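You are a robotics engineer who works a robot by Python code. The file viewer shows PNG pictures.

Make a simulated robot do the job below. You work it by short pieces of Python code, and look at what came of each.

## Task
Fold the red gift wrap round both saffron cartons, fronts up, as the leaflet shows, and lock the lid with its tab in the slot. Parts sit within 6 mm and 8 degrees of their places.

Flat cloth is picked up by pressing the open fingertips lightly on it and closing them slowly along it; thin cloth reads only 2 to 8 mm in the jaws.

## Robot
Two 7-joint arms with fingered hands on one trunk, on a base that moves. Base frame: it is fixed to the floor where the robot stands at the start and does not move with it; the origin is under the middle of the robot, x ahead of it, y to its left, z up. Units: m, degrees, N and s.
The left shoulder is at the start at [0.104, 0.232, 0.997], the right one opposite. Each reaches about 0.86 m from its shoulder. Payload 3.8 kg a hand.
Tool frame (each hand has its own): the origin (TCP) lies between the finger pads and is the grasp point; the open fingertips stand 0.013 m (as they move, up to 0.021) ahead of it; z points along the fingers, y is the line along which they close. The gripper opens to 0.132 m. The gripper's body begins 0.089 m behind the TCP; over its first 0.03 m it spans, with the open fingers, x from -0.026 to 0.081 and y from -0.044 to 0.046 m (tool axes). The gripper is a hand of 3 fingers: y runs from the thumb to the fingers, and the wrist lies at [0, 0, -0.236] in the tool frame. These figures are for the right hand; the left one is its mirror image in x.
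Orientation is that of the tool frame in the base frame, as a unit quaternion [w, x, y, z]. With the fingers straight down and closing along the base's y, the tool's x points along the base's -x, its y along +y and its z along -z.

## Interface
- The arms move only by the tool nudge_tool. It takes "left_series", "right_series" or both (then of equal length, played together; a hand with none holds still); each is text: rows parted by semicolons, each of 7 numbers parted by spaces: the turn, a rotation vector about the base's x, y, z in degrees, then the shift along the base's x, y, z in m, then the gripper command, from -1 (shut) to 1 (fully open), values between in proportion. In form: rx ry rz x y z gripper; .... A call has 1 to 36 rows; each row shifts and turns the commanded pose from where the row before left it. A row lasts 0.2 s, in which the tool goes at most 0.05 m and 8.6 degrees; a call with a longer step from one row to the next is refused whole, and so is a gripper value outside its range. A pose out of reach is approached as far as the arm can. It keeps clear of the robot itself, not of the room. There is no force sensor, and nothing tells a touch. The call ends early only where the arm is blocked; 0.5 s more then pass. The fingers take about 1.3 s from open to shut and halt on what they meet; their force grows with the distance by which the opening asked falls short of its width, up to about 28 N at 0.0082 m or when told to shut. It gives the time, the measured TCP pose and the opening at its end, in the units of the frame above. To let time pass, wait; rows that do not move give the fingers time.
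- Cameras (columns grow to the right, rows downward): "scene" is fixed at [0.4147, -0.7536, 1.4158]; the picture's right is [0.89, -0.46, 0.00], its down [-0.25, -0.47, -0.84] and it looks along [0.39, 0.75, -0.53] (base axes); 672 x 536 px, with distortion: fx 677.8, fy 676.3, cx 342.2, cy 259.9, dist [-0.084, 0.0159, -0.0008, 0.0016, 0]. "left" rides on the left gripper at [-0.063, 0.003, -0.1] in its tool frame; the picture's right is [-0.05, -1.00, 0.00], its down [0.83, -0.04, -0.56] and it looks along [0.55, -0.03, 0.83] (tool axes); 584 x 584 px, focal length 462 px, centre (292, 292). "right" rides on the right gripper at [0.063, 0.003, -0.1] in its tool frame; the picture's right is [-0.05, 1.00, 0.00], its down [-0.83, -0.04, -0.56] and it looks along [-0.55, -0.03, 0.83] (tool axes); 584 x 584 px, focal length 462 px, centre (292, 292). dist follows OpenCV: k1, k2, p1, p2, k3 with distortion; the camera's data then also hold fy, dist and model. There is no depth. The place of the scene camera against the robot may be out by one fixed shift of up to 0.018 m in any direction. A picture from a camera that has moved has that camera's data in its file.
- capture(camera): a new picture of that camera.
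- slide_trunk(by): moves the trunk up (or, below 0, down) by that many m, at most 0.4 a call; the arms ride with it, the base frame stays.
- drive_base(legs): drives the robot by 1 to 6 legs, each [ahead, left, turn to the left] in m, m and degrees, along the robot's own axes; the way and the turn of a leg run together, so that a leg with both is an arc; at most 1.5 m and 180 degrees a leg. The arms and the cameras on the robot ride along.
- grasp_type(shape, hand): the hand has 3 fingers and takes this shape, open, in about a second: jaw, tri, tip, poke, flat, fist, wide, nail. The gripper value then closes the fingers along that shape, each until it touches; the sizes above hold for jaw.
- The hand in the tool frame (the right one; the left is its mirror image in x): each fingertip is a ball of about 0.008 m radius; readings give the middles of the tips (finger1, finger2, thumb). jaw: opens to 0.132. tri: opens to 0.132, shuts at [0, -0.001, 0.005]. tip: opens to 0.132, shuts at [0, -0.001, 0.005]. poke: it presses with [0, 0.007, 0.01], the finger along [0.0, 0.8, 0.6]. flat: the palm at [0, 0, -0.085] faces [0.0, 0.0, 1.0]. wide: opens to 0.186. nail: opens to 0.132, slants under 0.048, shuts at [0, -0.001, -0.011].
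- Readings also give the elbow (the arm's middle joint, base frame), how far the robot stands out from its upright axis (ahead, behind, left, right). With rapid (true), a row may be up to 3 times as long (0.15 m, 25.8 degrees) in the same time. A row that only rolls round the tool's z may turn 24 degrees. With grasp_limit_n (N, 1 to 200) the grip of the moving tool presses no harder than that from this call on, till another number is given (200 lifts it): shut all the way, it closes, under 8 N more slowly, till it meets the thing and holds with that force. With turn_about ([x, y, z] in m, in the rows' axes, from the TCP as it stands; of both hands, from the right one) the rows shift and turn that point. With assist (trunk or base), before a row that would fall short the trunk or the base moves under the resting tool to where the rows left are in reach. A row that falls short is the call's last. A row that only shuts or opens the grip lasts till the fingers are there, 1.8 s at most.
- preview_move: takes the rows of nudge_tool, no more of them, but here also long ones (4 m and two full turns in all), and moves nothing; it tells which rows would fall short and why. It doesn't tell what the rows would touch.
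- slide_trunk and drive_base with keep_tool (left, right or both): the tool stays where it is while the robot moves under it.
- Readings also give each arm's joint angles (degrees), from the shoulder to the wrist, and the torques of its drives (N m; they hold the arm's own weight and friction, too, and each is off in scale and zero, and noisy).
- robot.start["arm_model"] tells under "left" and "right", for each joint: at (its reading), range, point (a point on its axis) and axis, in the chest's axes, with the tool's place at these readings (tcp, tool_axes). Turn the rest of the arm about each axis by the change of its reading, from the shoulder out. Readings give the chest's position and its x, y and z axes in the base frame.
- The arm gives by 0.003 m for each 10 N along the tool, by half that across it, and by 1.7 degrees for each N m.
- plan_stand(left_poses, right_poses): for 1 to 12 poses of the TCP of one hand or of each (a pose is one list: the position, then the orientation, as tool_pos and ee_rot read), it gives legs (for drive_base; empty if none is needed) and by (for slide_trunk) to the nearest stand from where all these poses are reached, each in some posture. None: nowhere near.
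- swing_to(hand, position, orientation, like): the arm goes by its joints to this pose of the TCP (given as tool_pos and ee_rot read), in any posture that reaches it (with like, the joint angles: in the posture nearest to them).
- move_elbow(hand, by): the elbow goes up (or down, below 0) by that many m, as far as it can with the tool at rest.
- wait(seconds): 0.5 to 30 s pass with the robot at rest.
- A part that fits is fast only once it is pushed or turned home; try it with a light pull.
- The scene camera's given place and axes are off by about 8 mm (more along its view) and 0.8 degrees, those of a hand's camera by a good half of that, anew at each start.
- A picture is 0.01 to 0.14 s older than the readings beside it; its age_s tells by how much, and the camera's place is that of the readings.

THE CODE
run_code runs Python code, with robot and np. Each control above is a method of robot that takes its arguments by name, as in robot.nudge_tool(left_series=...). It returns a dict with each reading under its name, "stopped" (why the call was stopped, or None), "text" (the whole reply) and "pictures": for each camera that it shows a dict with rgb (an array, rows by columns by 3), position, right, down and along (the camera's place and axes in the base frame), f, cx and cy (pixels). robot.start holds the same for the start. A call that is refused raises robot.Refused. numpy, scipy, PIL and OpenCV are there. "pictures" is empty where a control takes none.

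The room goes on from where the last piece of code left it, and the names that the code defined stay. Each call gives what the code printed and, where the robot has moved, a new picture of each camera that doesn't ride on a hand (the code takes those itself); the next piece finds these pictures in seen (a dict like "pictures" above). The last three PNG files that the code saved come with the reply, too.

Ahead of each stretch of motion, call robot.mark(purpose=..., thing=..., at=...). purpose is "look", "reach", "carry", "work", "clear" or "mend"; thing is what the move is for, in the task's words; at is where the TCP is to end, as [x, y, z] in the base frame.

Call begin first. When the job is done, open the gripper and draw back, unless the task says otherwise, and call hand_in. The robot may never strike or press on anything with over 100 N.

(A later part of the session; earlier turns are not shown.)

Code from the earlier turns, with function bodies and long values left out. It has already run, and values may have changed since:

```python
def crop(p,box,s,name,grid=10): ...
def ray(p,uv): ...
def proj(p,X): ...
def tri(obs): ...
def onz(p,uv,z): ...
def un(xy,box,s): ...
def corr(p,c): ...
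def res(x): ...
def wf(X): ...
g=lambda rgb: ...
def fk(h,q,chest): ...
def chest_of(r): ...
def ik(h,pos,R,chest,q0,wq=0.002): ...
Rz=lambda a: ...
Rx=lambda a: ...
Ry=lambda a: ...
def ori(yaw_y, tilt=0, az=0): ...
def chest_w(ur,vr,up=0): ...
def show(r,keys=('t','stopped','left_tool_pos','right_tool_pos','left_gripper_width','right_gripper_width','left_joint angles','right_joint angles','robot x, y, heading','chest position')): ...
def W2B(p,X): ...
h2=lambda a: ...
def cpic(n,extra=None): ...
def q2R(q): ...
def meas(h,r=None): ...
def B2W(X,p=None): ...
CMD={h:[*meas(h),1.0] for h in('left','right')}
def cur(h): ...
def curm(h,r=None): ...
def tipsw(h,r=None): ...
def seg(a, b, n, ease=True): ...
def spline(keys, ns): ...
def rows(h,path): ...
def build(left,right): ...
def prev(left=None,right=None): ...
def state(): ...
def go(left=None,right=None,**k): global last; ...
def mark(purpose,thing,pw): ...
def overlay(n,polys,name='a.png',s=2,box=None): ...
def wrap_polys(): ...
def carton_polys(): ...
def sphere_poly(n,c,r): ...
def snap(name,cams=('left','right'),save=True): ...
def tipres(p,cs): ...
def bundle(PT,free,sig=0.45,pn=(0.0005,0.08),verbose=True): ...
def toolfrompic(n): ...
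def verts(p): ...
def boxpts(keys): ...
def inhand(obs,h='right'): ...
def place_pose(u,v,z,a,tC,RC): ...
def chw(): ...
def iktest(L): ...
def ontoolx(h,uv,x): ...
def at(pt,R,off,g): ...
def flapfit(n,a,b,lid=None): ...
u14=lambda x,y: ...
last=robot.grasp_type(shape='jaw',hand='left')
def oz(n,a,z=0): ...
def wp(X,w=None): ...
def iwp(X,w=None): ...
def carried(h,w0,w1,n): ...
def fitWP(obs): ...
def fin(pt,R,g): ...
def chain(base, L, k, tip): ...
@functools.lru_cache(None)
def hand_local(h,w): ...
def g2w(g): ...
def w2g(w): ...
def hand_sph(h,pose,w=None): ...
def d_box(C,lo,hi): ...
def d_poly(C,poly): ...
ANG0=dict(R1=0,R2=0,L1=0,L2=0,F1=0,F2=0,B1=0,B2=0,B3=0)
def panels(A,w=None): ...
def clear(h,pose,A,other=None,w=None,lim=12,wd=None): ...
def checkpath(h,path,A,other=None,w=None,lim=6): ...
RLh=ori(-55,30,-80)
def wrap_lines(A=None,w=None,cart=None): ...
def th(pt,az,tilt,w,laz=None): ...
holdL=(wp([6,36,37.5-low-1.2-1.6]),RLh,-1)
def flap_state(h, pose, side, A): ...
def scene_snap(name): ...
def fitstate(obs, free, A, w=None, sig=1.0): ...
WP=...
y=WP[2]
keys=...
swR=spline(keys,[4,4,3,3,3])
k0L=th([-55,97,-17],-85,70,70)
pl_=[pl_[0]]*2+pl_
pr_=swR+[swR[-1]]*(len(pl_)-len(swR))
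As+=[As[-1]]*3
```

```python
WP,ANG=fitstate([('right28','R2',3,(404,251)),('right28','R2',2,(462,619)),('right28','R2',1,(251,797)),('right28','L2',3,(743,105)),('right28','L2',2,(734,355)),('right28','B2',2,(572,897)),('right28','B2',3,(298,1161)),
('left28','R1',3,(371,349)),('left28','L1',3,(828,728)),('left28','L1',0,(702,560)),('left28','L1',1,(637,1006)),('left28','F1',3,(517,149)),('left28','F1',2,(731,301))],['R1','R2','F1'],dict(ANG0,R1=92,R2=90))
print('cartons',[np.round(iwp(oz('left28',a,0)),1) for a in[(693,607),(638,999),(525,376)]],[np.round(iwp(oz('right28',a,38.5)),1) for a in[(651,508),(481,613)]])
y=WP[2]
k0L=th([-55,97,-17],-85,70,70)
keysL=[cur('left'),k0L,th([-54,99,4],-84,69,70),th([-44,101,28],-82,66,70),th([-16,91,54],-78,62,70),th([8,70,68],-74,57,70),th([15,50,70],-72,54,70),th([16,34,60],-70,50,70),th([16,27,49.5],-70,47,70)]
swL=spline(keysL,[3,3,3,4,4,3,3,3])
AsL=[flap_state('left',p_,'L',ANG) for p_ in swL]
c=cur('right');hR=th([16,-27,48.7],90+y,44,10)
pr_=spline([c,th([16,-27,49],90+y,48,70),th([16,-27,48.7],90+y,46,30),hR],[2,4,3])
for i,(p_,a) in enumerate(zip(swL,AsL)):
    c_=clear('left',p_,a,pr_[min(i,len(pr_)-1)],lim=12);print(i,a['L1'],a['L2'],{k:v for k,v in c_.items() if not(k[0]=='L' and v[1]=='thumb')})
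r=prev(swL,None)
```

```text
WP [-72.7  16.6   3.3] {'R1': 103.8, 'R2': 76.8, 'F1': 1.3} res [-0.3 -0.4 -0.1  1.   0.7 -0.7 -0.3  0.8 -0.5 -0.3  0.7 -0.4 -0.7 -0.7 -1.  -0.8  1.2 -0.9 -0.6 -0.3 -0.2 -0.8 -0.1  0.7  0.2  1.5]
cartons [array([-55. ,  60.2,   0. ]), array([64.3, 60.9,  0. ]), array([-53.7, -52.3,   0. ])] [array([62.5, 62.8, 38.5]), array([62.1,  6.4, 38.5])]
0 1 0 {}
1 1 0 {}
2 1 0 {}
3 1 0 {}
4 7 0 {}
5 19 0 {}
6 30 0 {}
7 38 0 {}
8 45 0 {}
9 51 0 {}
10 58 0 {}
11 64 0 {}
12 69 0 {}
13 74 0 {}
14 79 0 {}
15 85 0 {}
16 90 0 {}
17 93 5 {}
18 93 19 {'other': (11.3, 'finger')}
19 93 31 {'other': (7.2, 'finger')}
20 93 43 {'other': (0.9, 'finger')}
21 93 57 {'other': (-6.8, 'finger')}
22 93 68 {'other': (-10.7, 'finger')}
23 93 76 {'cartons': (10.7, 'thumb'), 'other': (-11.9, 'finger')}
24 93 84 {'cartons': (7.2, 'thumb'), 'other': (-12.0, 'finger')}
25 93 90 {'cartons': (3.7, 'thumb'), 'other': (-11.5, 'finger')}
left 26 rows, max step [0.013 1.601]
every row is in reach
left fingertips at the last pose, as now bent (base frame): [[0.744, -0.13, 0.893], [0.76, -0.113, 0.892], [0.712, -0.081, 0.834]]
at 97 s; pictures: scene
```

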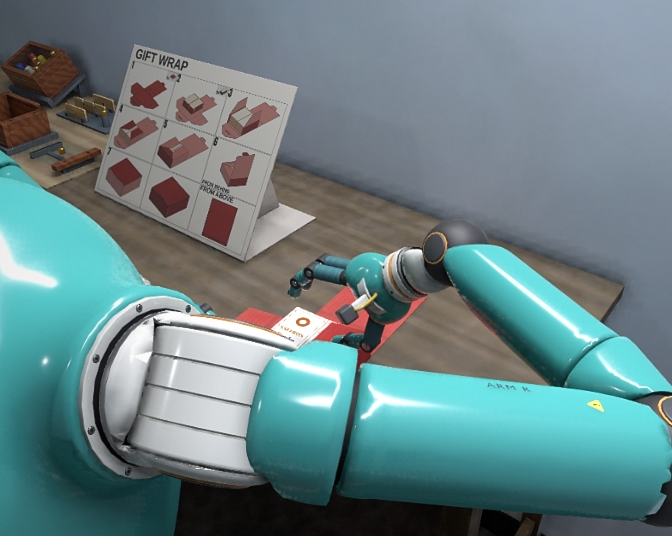

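```python
c=cur('right');t0=iwp(c[0]+c[1]@np.array([0,-44.3,4.]));print(t0)
prR=[]
for i in range(1,9):
    f=i/8;prR.append(th(t0+[0,0,0.3*f],90+y,48-17*f,70-60*f))
keysL=[cur('left'),k0L,th([-54,99,4],-84,69,70),th([-44,101,28],-82,66,70),th([-16,90,51],-79,63,70),th([6,70,60],-77,60,70)]
swL=spline(keysL,[3,3,3,4,4])
AsL=[flap_state('left',p_,'L',ANG) for p_ in swL]
for i,(p_,a) in enumerate(zip(swL,AsL)):
    c_=clear('left',p_,a,prR[min(i,7)],lim=10);c_={k:v for k,v in c_.items() if not(k[0]=='L' and v[1]=='thumb')}
    if c_:print(i,a['L1'],a['L2'],c_)
print(clear('right',prR[-1],AsL[-1],swL[-1],lim=20))
r=prev(swL,prR)
if 'every row' in r['text']:
    mark('work','gift wrap flap 1 (left)',swL[-1][0])
    go(swL[:9],prR);snap('29')
```

```text
[ 15.8824 -37.4837  50.5   ]
{'cartons': (5.0, 'thumb'), 'R1': (4.1, 'thumb'), 'R2': (1.1, 'thumb'), 'other': (19.5, 'finger')}
left 17 rows, max step [0.013 1.202]
right 17 rows, max step [0.004 2.197]
every row is in reach
left fingertips at the last pose, as now bent (base frame): [[0.698, -0.089, 0.915], [0.717, -0.073, 0.914], [0.682, -0.048, 0.845]]
right fingertips at the last pose, as now bent (base frame): [[0.707, -0.099, 0.86], [0.728, -0.087, 0.859], [0.753, -0.159, 0.816]]
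left 9 rows, max step [0.013 1.202]
right 9 rows, max step [0.004 2.197]
t 99.1
left meas [-121.5  100.    70.7] err [-1.  -0.6  0.6] rot err [0.2 0.3 0.3] w 0.0685 q [76.7, 82.0, -79.9, 141.5, -131.4, 6.0, -165.1] elbow [-212.  587.  276.]
right meas [-54.7  -8.   60. ] err [ 0.5  1.7 -1.6] rot err [ 0.2 -0.   0.3] w 0.0097 q [80.4, 70.6, -54.2, 125.5, 94.7, -63.1, -24.5] elbow [-169. -406.  259.]
at 100 s; pictures: scene, left.png, right.png
```

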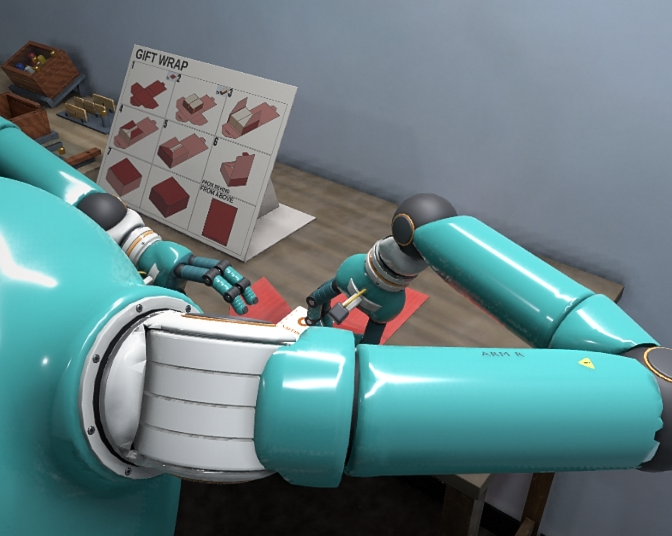

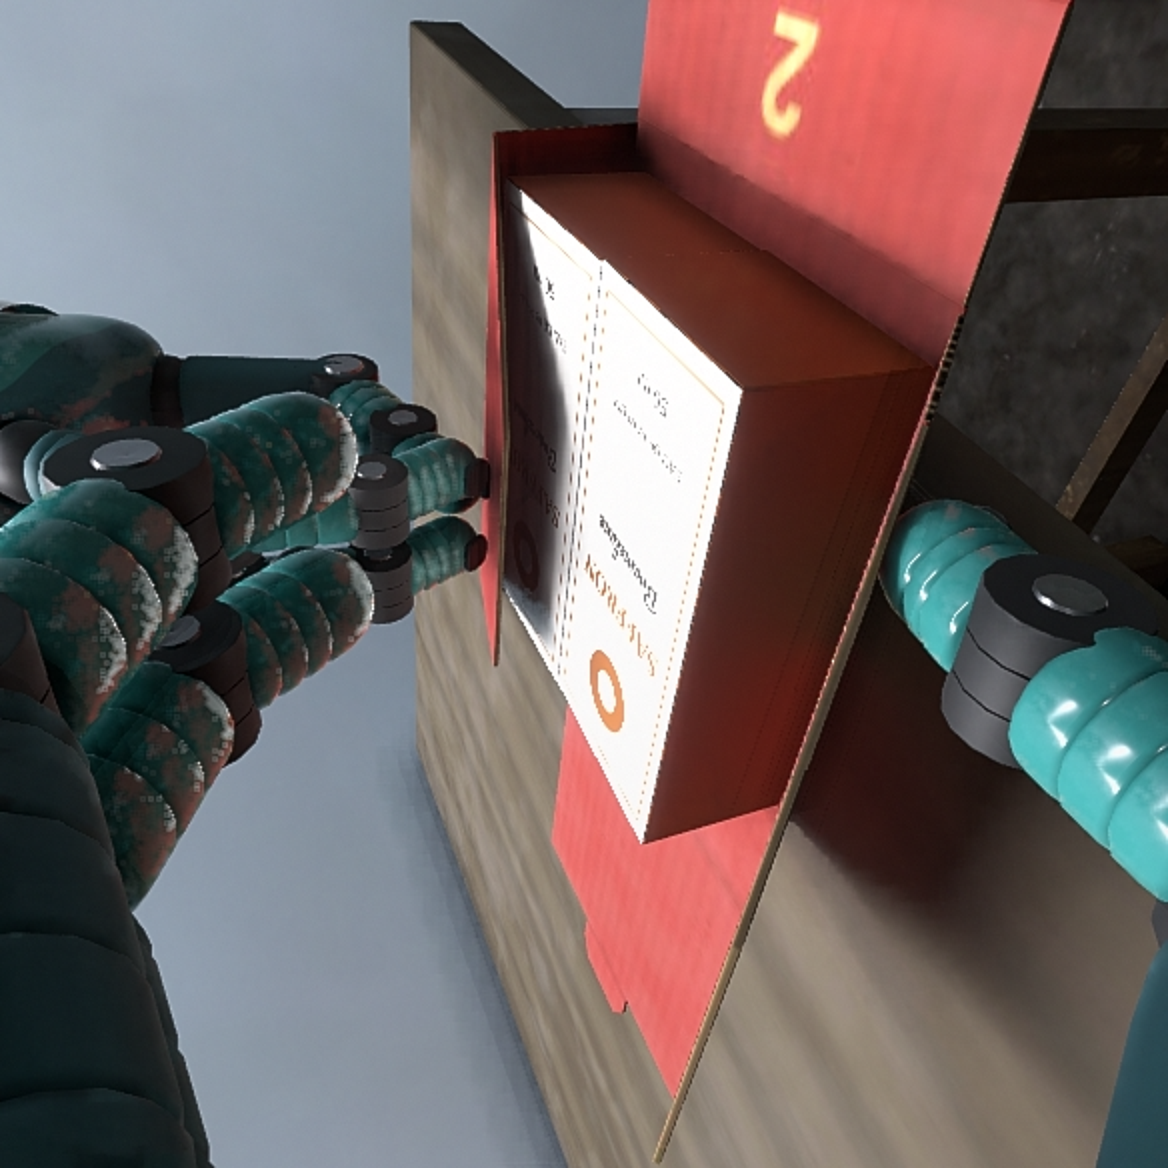

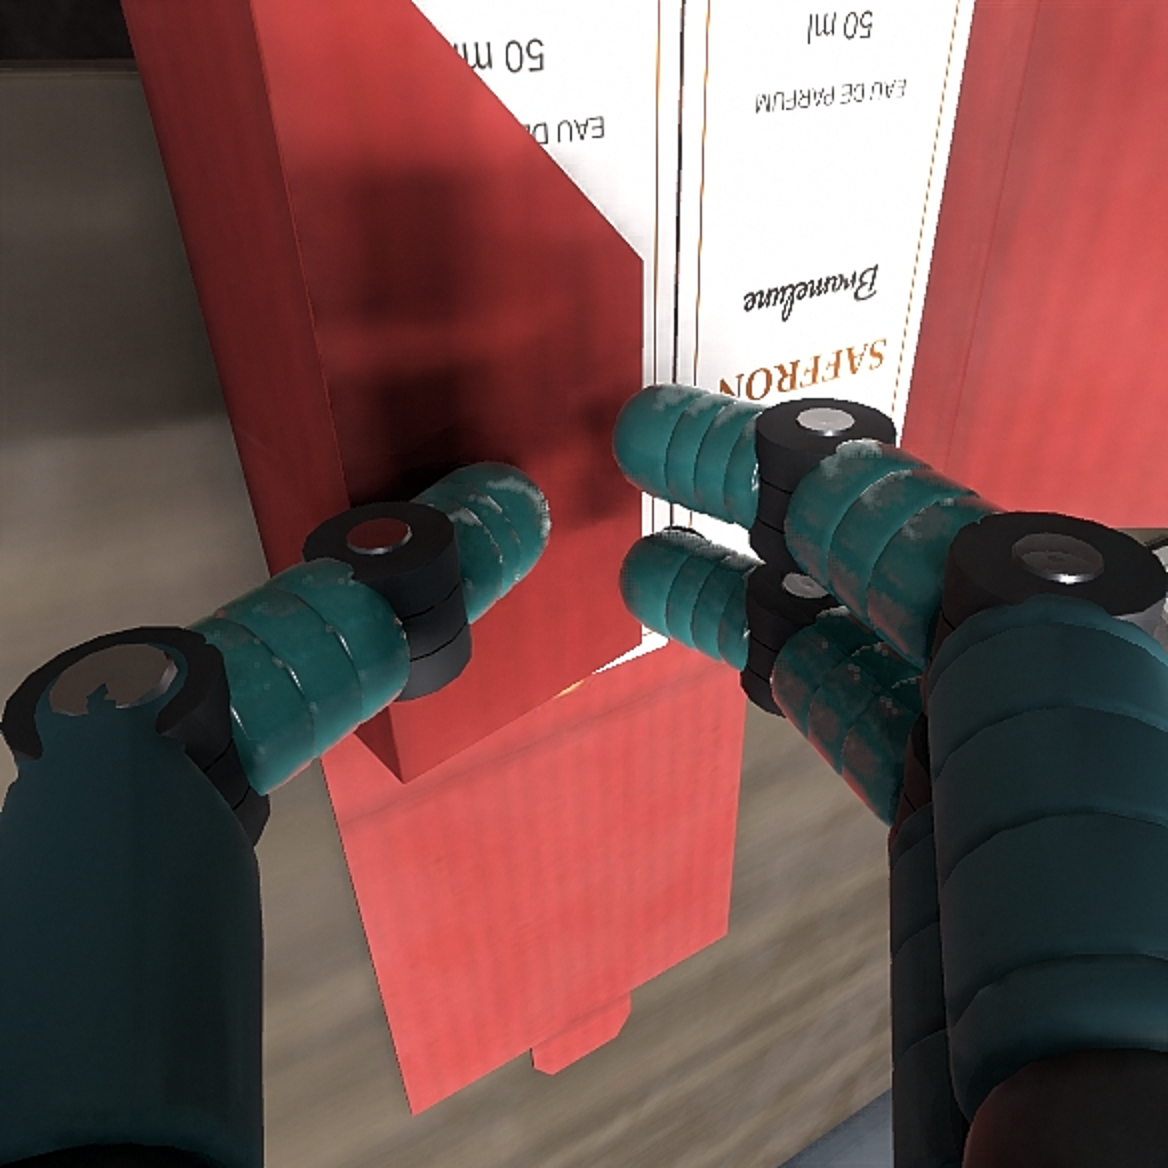

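```python
go(swL[9:],None);snap('30')
overlay('left30',wrap_lines(dict(ANG,L1=90)),'left.png');overlay('right30',wrap_lines(dict(ANG,L1=90)),'right.png')
```

```text
left 8 rows, max step [0.011 1.061]
t 101.5
left meas [-65.9  70.  102. ] err [0.7 1.4 1.6] rot err [-0.1  0.2  0.3] w 0.07 q [90.2, 75.4, -78.7, 137.7, -127.8, 19.1, -153.3] elbow [-163.  554.  290.]
right meas [-54.1  -9.   60.9] err [ 1.2  0.8 -0.7] rot err [0.1 0.3 0.1] w 0.0107 q [80.7, 70.4, -54.3, 125.2, 95.0, -63.6, -24.4] elbow [-165. -406.  260.]
at 102 s; pictures: scene, left.png, right.png
```

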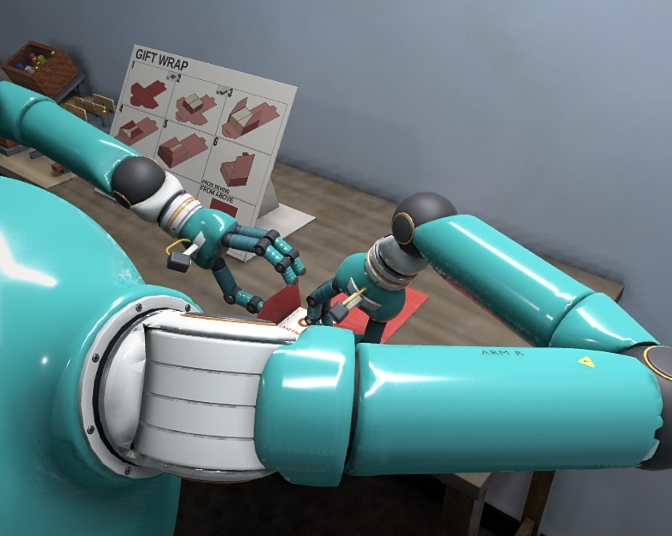

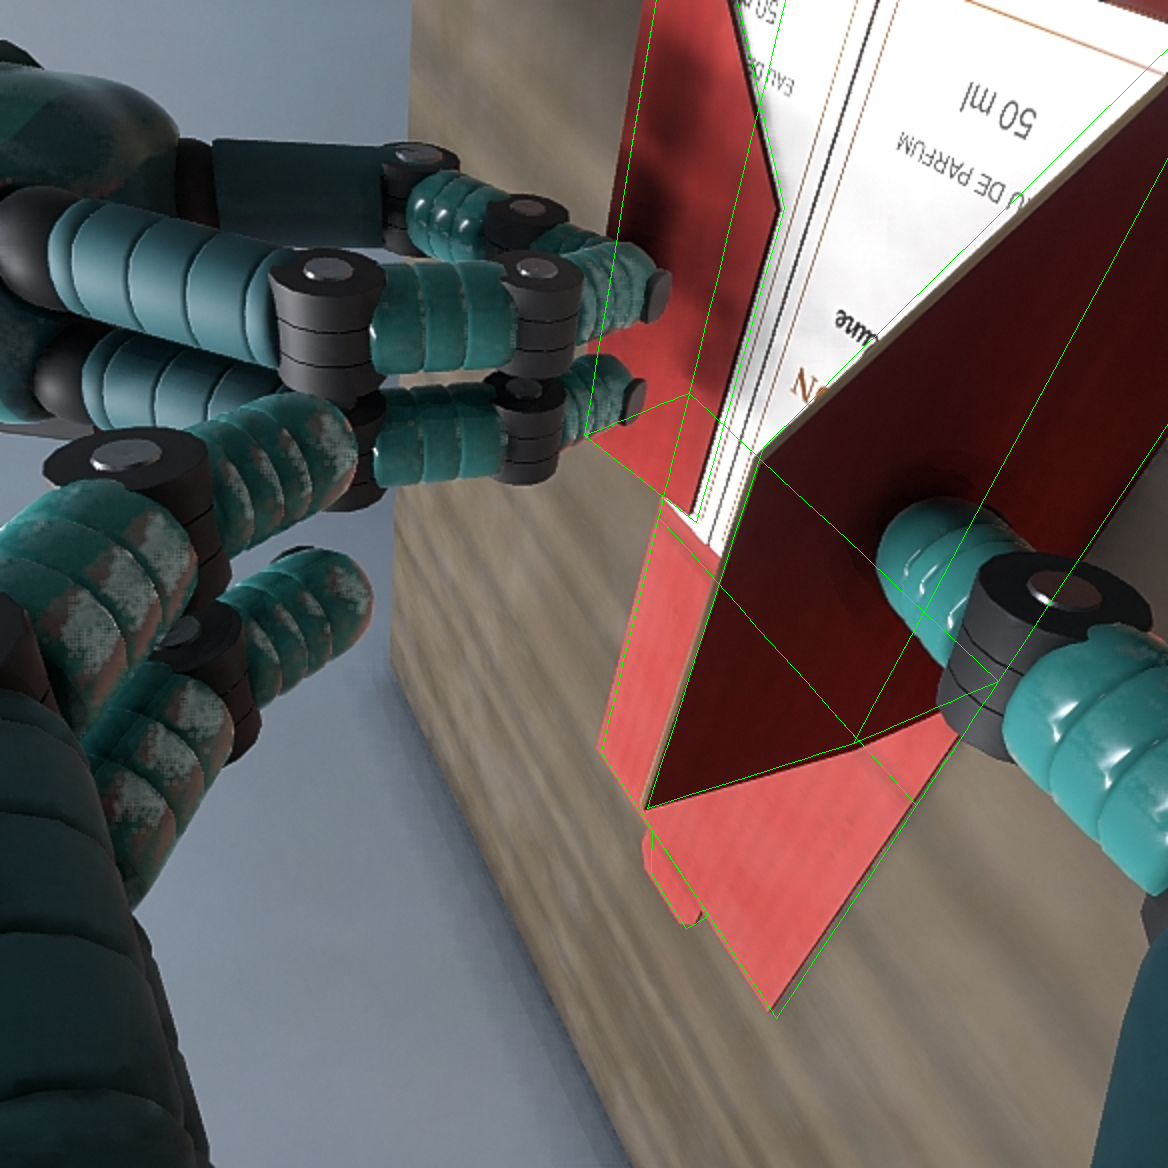

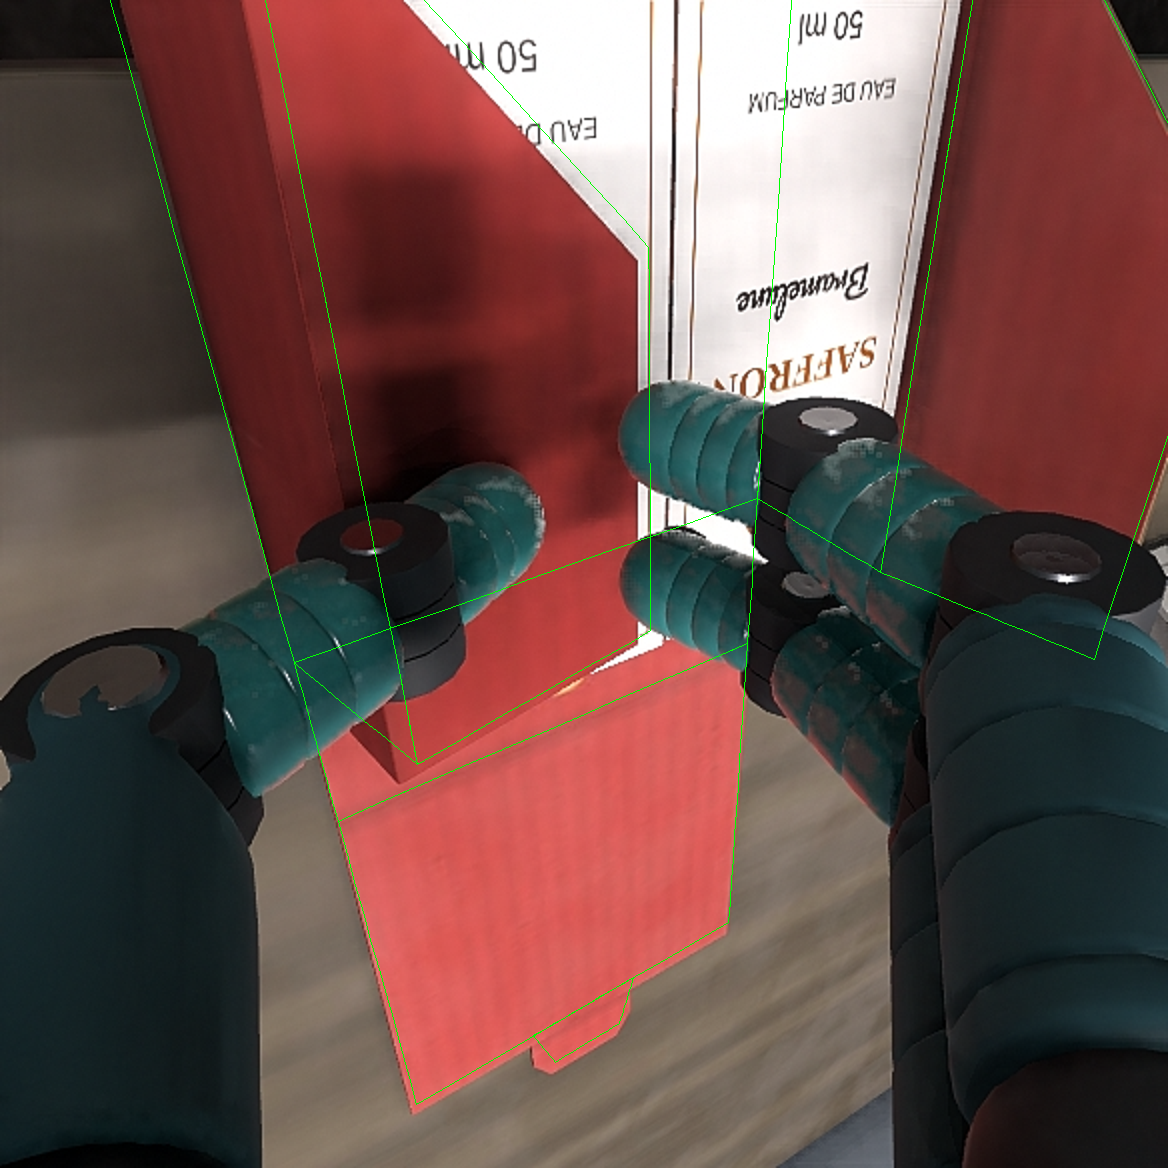

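```python
WP,ANG=fitstate([('right30','R2',3,(638,260)),('right30','R2',2,(639,640)),('right30','R2',1,(400,784)),('right30','B2',2,(727,936)),('right30','B2',3,(412,1114)),
('left30','R2',3,(779,209)),('left30','R2',2,(692,515)),('left30','L2',3,(757,454)),('left30','L2',2,(644,810)),('left30','L2',1,(856,748)),('left30','B2',2,(770,1012)),('left30','B2',3,(597,748))],['R1','R2','L1','L2'],dict(ANG,L1=90))
y=WP[2]
stopR=th([8,-68.3,12.2],90+y,50,64)
pr_=spline([cur('right'),th([14,-48,60],90+y,35,20),th([10,-76,44],90+y,44,44),th([8,-75,18],90+y,50,64),stopR],[3,3,3,2])
checkpath('right',pr_,ANG,[cur('left')],lim=5)
r=prev(None,pr_)
```

```text
WP [-71.7  16.1   2.8] {'R1': 100.6, 'R2': 81.7, 'L1': 87.7, 'L2': 4.4} res [-1.1 -0.4 -0.6  1.7  2.  -1.1 -0.5 -1.4 -0.6  0.7 -0.2 -0.9 -0.4  0.4  0.8  0.6 -0.4 -1.2 -1.2  1.   0.5  0.1  0.6  0.1]
right 10 [-62. -28.  46.] {'cartons': (3.0, 'thumb'), 'R1': (1.4, 'thumb')}
right 11 rows, max step [0.01 3.  ]
every row is in reach
right fingertips at the last pose, as now bent (base frame): [[0.722, -0.142, 0.833], [0.743, -0.131, 0.833], [0.741, -0.153, 0.813]]
at 102 s; pictures: scene
```

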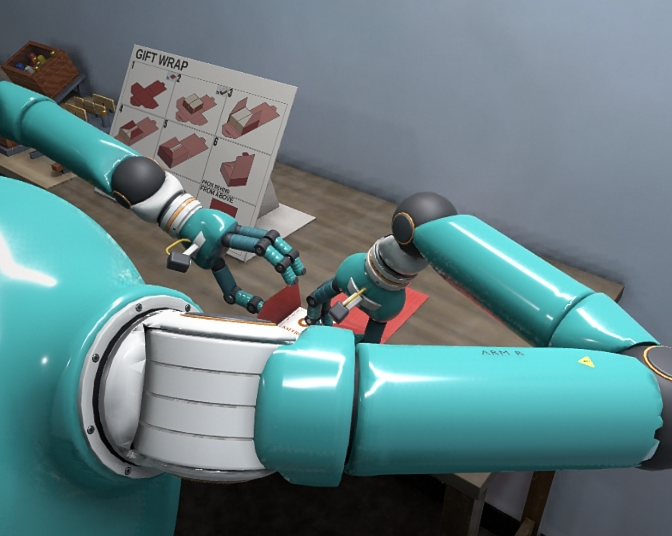

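```python
mark('mend','saffron cartons',stopR[0])
go(None,pr_);snap('31')
overlay('left31',wrap_lines(ANG),'left.png');overlay('right31',wrap_lines(ANG),'right.png')
```

```text
right 11 rows, max step [0.01 3.  ]
t 104.1
left meas [-66.   69.9 101.9] err [0.5 1.3 1.5] rot err [0.  0.1 0.3] w 0.0688 q [90.1, 75.4, -78.7, 137.7, -127.9, 19.1, -153.3] elbow [-163.  554.  290.]
right meas [-61.2 -30.5  49.5] err [ 0.4 -2.2  3.1] rot err [-0.7 -0.1  0.1] w 0.0636 q [61.0, 77.6, -45.6, 122.8, 111.4, -47.2, -50.6] elbow [-233. -447.  238.]
at 104 s; pictures: scene, left.png, right.png
```

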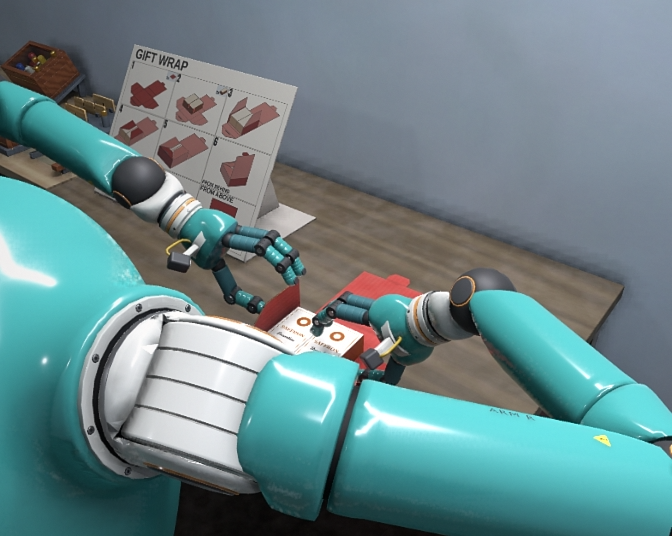

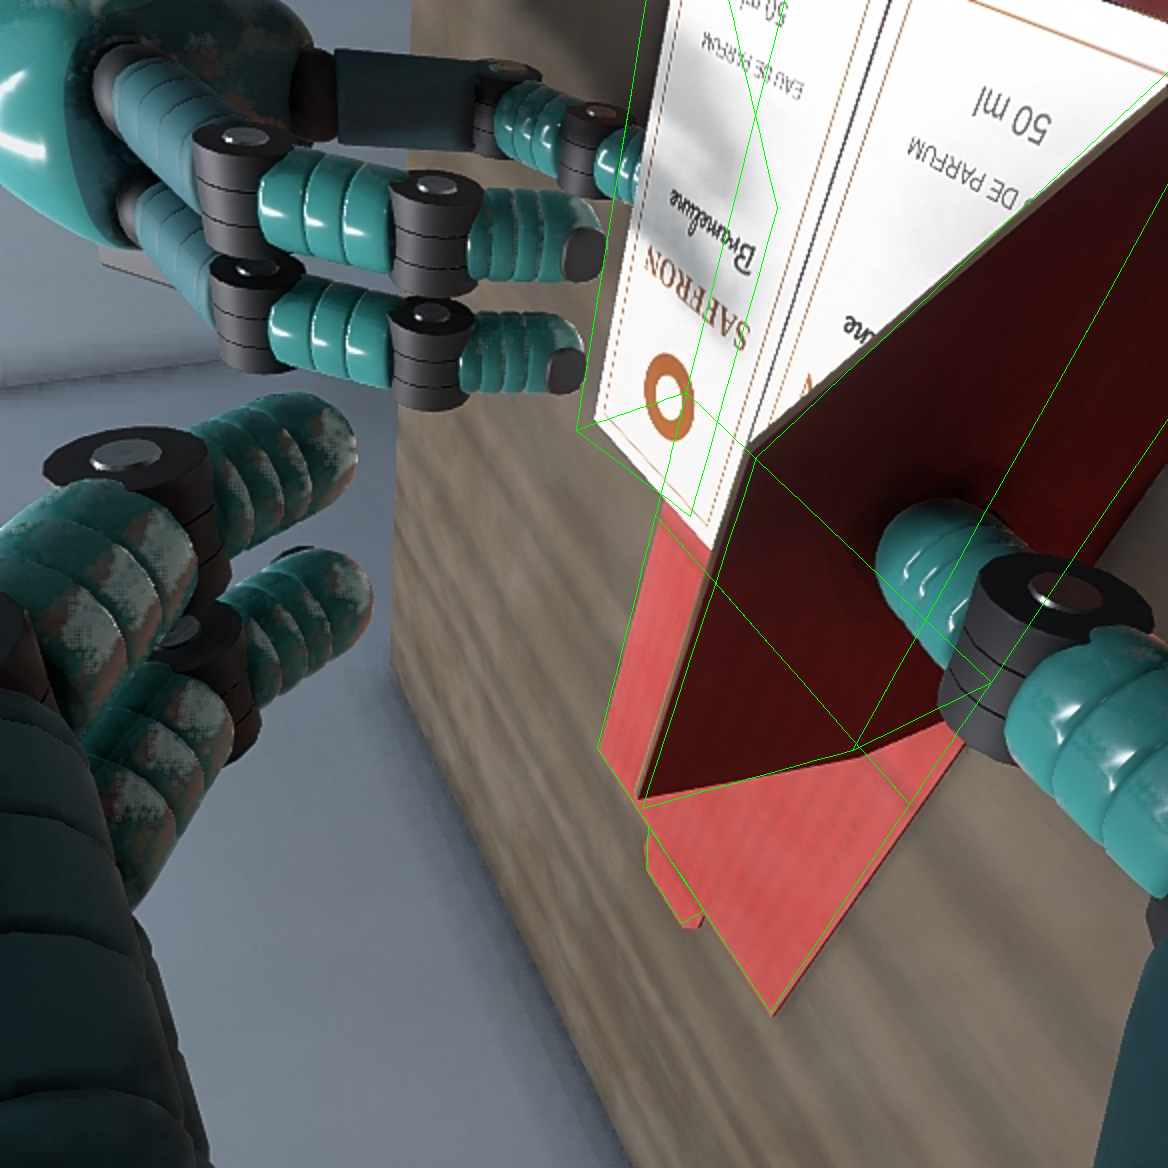

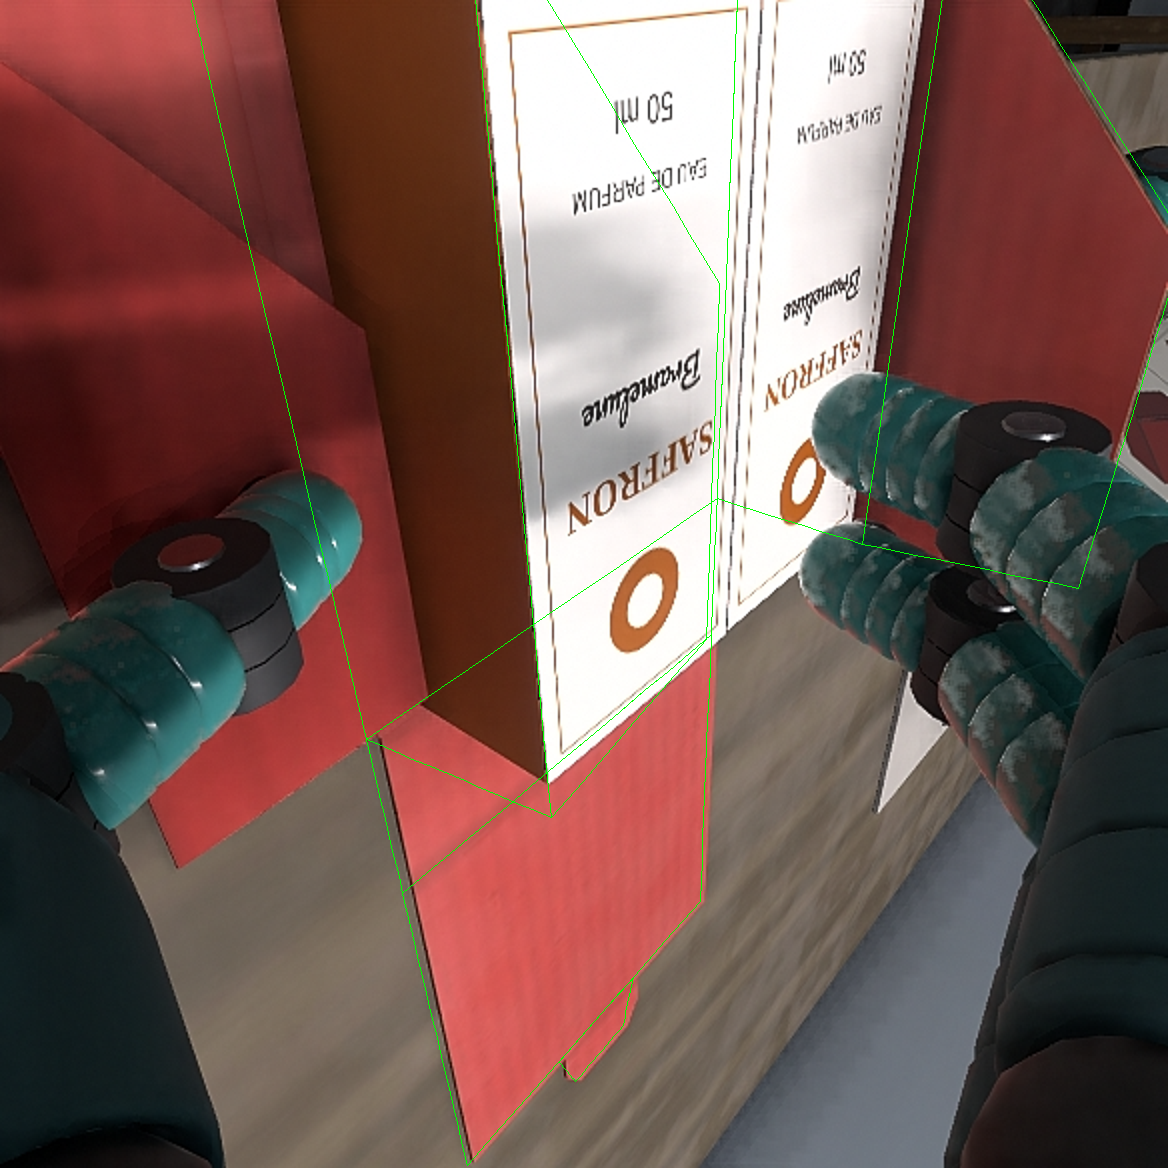

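```python
WP,ANG=fitstate([('right31','R2',3,(365,329)),('right31','R2',2,(428,697)),('right31','R2',1,(178,868)),('right31','B2',2,(704,903)),('right31','B2',3,(473,1161)),
('left31','L2',3,(750,449)),('left31','L2',2,(637,800)),('left31','B2',2,(773,1015)),('left31','B2',3,(599,749))],['R1','R2','L1','L2'],dict(ANG,R1=10,R2=165))
print(np.round(iwp(panels(ANG)['R2']),1),np.round(iwp(tipsw('right')),1))
print('carton',[np.round(iwp(oz('right31',a,0.5)),1) for a in[(277,0),(329,300),(423,703)]],[np.round(iwp(oz('right31',a,38.5)),1) for a in[(549,783),(476,0),(727,632)]])
print('crease',np.round(iwp(oz('right31',(232,60),0.5)),1),np.round(iwp(oz('right31',(381,738),0.5)),1))
print(last['right_fingertips'],last['right_joint torques'])
```

```text
WP [-72.2  19.2   2.3] {'R1': 0.3, 'R2': 170.4, 'L1': 92.5, 'L2': 0.6} res [-0.6 -0.5 -0.1  1.1  0.8 -0.5  0.  -1.2 -0.5  0.7  0.2  0.3 -0.2 -0.4 -0.2  0.2  0.2 -0. ]
[[ -65.7 -102.5    0.2]
 [  65.7 -102.5    0.2]
 [  57.7  -53.4    8.3]
 [ -13.8  -53.4    8.3]] [[ -3.4 -21.   75.9]
 [ 20.1 -19.3  76. ]
 [  9.5 -74.3  16.6]]
carton [array([-54.4, -52.2,   0.5]), array([-16.1, -52.9,   0.5]), array([ 66.4, -48.9,   0.5])] [array([ 62.4, -51.9,  38.5]), array([-53.8, -53.1,  38.5]), array([62.2,  3.9, 38.5])]
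crease [-48.2 -60.4   0.5] [ 68.  -60.    0.5]
[[0.012, 0.0391, 0.0049], [-0.0115, 0.0401, 0.006], [-0.0004, -0.0407, 0.0031]] [4.99, 9.69, 2.51, 1.15, 0.3, 0.22, -0.03]
at 104 s; pictures: none, as the robot has not moved
```

```python
c=cur('right')
mark('mend','gift wrap flap 1 (right)',c[0]+[0,-6,42])
go(None,seg(c,(c[0]+[0,-6,42],c[1],c[2]),5));snap('32')
overlay('right32',wrap_lines(ANG),'right.png')
```

```text
right 5 rows, max step [0.011 0.   ]
t 105.6
left meas [-65.9  70.2 102.2] err [0.6 1.6 1.8] rot err [-0.1  0.1  0.2] w 0.0695 q [90.7, 75.7, -78.5, 138.0, -127.5, 19.2, -153.2] elbow [-164.  552.  291.]
right meas [-60.9 -34.6  90.2] err [ 0.7 -0.3  1.8] rot err [-0.1  0.2  0.1] w 0.0648 q [64.3, 81.6, -43.0, 124.9, 117.1, -49.0, -49.2] elbow [-233. -452.  261.]
at 106 s; pictures: scene, left.png, right.png
```

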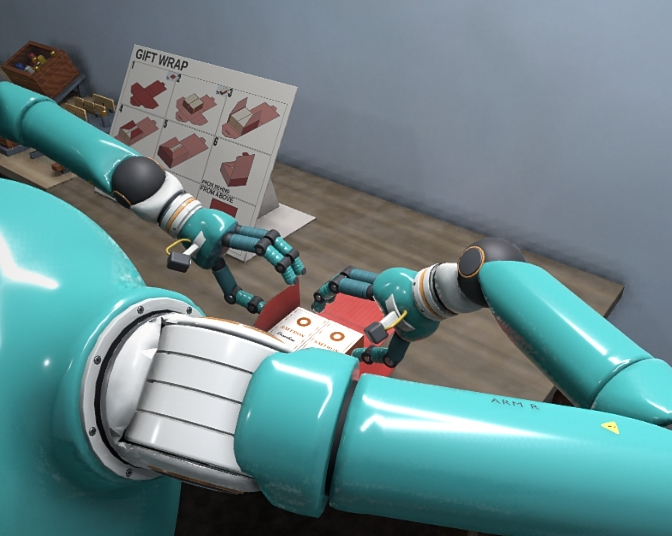

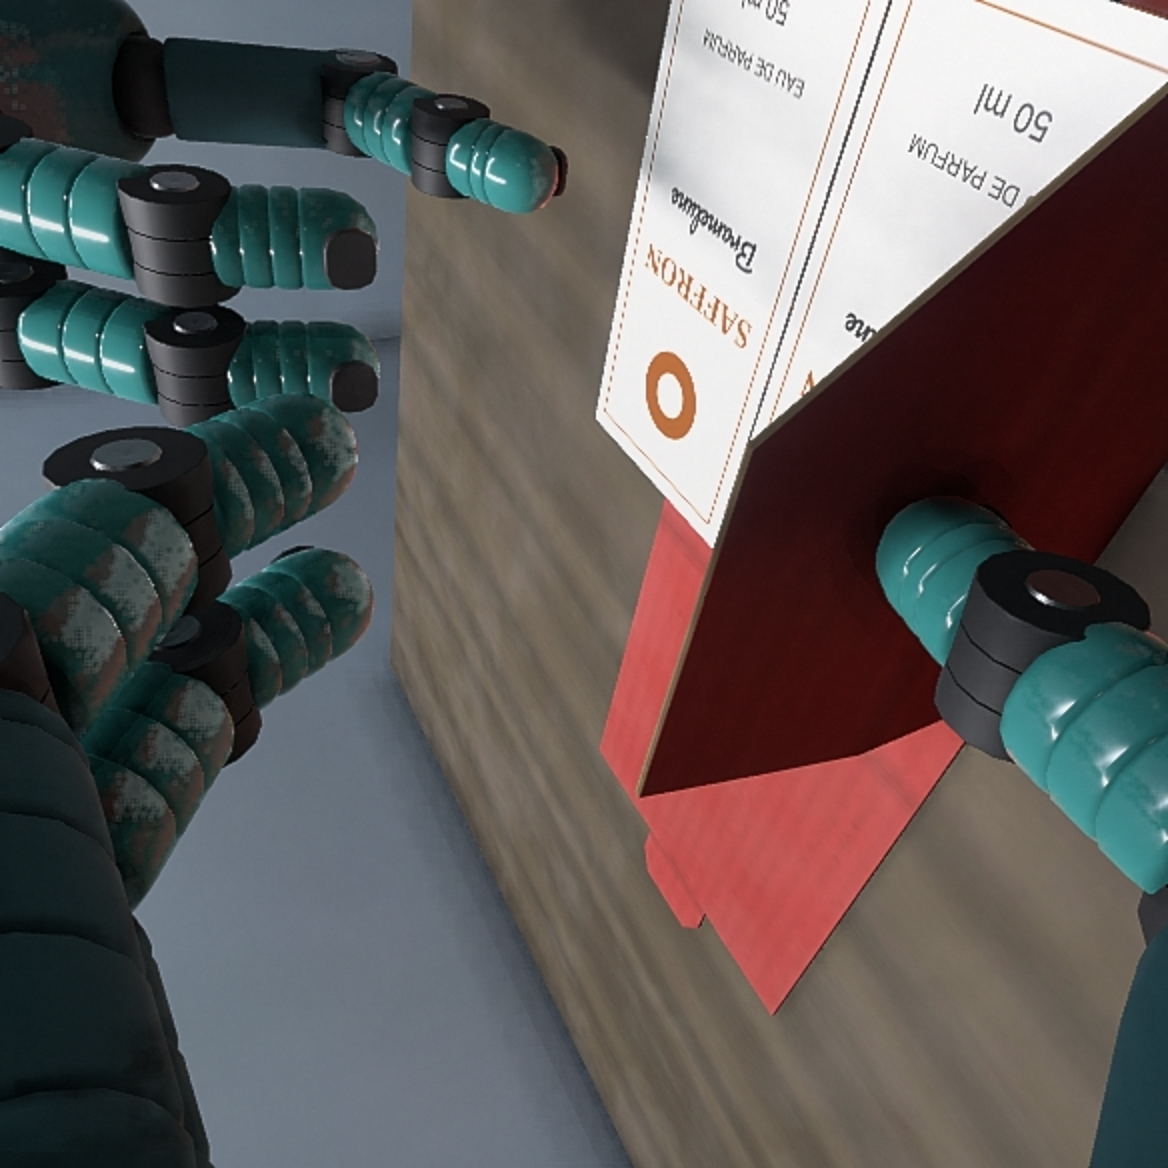

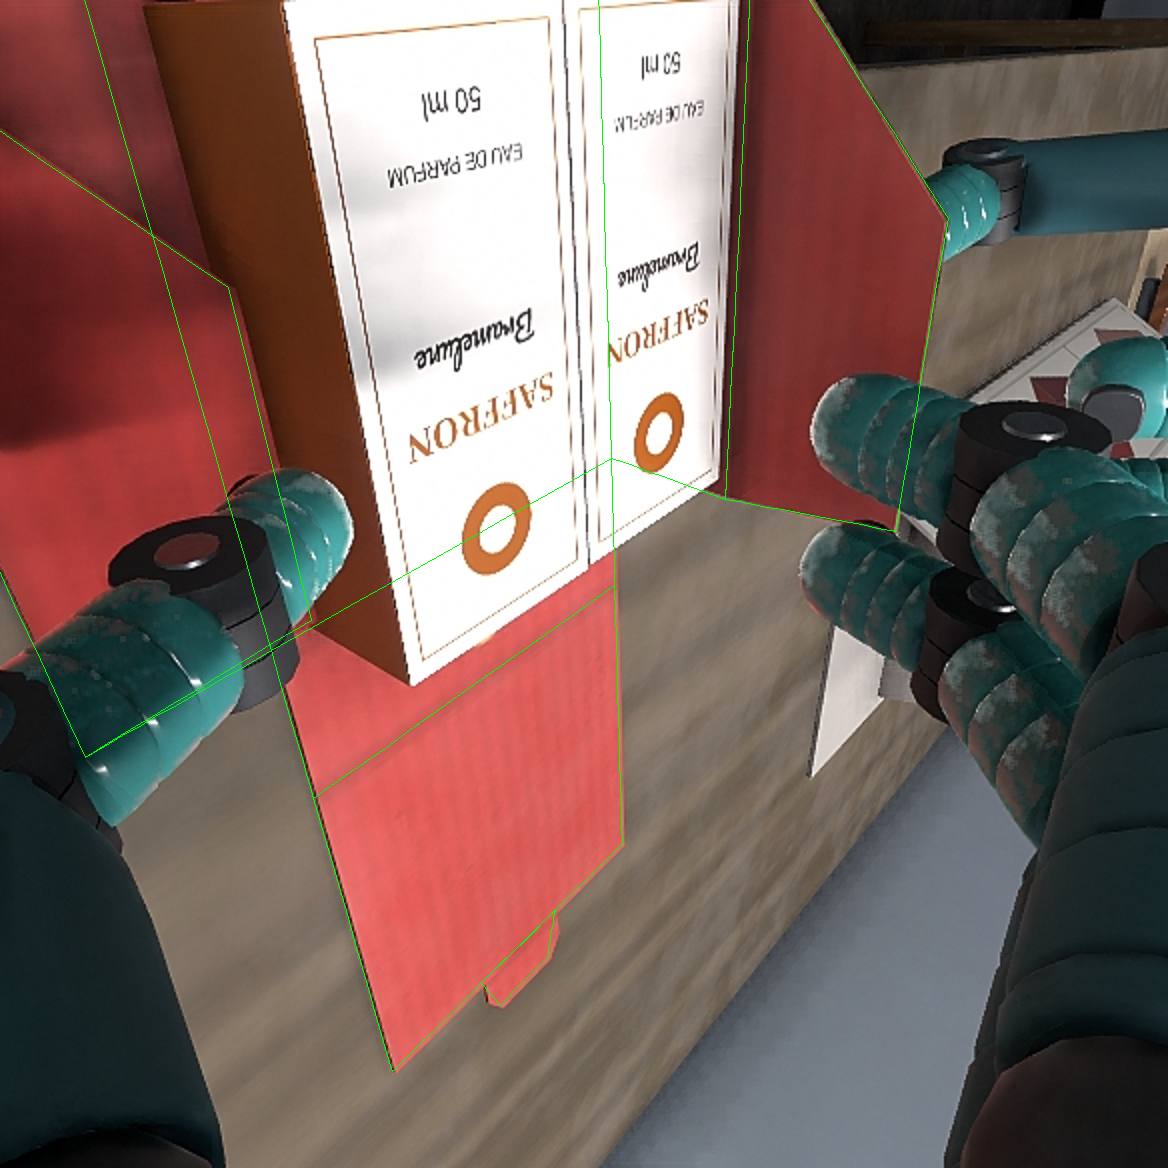

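```python
def quant(h,path,step=3.6):
    g=CMD[h][2];out=[];gs=[p_[2] for p_ in path]
    for i,p_ in enumerate(path):
        tgt=p_[2]
        if abs(tgt-g)*66>=step and (abs(gs[-1]-tgt)*66>=step or abs(gs[-1]-tgt)<1e-6): g=tgt
        elif abs(tgt-g)*66>=step: g=gs[-1]
        out.append((p_[0],p_[1],g))
    return out
y=WP[2]
pinR=th([8,-88.5,12.6],90+y,50,64)
pr_=spline([cur('right'),th([8,-88,24],90+y,50,64),pinR],[3,2])
cl_=cur('left');tL=iwp(cl_[0]+cl_[1]@np.array([0,-44.3,4.]));print(tL)
pl_=[cl_]*2+[th(tL+np.array([6,1,11])*f,-77+2*f,60-3*f,70-28*f) for f in(0.2,0.4,0.6,0.8,1)]
pl_+=spline([pl_[-1],th([14,52.3,72],-73,55,42),th([15,38,64],-71,51,42),th([15,30,53],-70,47,42),th([15,29,49.4],-70,46,42)],[3,3,3,2])
pl_=quant('left',pl_)
AsL=[flap_state('left',p_,'L',ANG) for p_ in pl_]
for i,(p_,a) in enumerate(zip(pl_,AsL)):
    c_=clear('left',p_,a,pr_[min(i,4)],lim=10);c_={k:v for k,v in c_.items() if not(k[0]=='L' and v[1]=='thumb')}
    print(i,a['L1'],a['L2'],g2w(p_[2]),c_)
r=prev(pl_,pr_)
```

```text
[ 4.1721 67.4497 60.    ]
0 92 0 70 {}
1 92 0 70 {}
2 92 0 64 {}
3 91 0 59 {}
4 91 0 53 {}
5 91 0 48 {}
6 91 0 42 {}
7 93 5 42 {}
8 93 16 42 {}
9 93 25 42 {}
10 93 35 42 {}
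11 93 47 42 {}
12 93 57 42 {}
13 93 67 42 {}
14 93 77 42 {}
15 93 83 42 {'cartons': (7.2, 'thumb'), 'other': (9.1, 'finger')}
16 93 88 42 {'cartons': (5.0, 'thumb'), 'other': (7.7, 'finger')}
17 93 91 42 {'cartons': (3.6, 'thumb'), 'other': (6.9, 'finger')}
left 18 rows, max step [0.007 1.491]
right 18 rows, max step [0.013 0.141]
every row is in reach
left fingertips at the last pose, as now bent (base frame): [[0.737, -0.121, 0.883], [0.753, -0.103, 0.882], [0.702, -0.07, 0.821]]
right fingertips at the last pose, as now bent (base frame): [[0.722, -0.143, 0.854], [0.743, -0.131, 0.854], [0.756, -0.183, 0.792]]
at 106 s; pictures: scene
```

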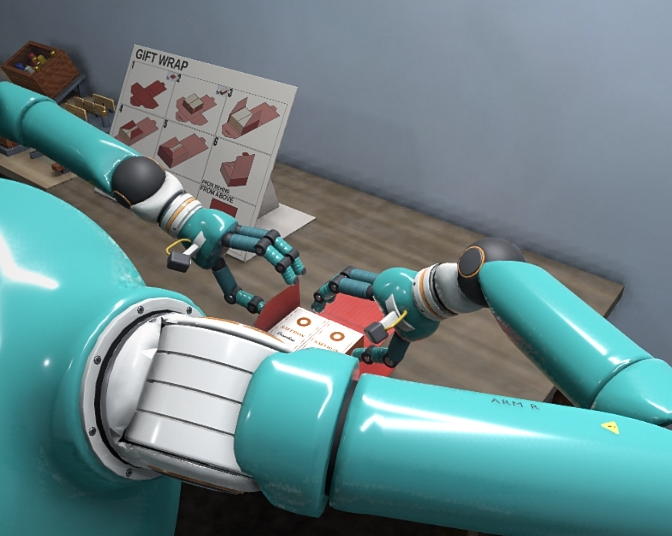

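```python
mark('work','gift wrap flap 1 (left)',pl_[-1][0])
go(pl_,pr_);snap('33');print(np.round(iwp(tipsw('right')),1),np.round(iwp(tipsw('left')),1))
A_=dict(ANG,L1=92,L2=93)
overlay('left33',wrap_lines(A_),'left.png');overlay('right33',wrap_lines(A_),'right.png')
```

```text
left 18 rows, max step [0.007 1.491]
right 18 rows, max step [0.013 0.141]
t 109.6
left meas [-52.5  31.9  76.4] err [-0.4  0.2  2.4] rot err [-0.   0.   0.2] w 0.0416 q [96.5, 60.5, -76.6, 134.2, -127.9, 44.6, -140.9] elbow [-105.  487.  275.]
right meas [-60.7 -45.3  49.3] err [0.8 0.1 2.5] rot err [-0.3  0.2  0. ] w 0.0632 q [59.0, 80.2, -44.2, 122.6, 115.2, -46.9, -54.4] elbow [-244. -453.  242.]
[[ -3.1 -35.9  76. ]
 [ 20.4 -34.4  76. ]
 [  9.1 -88.2  15.4]] [[ 17.1 -15.   93.5]
 [ 38.6  -6.4  93.5]
 [ 14.2  29.1  52. ]]
at 110 s; pictures: scene, left.png, right.png
```

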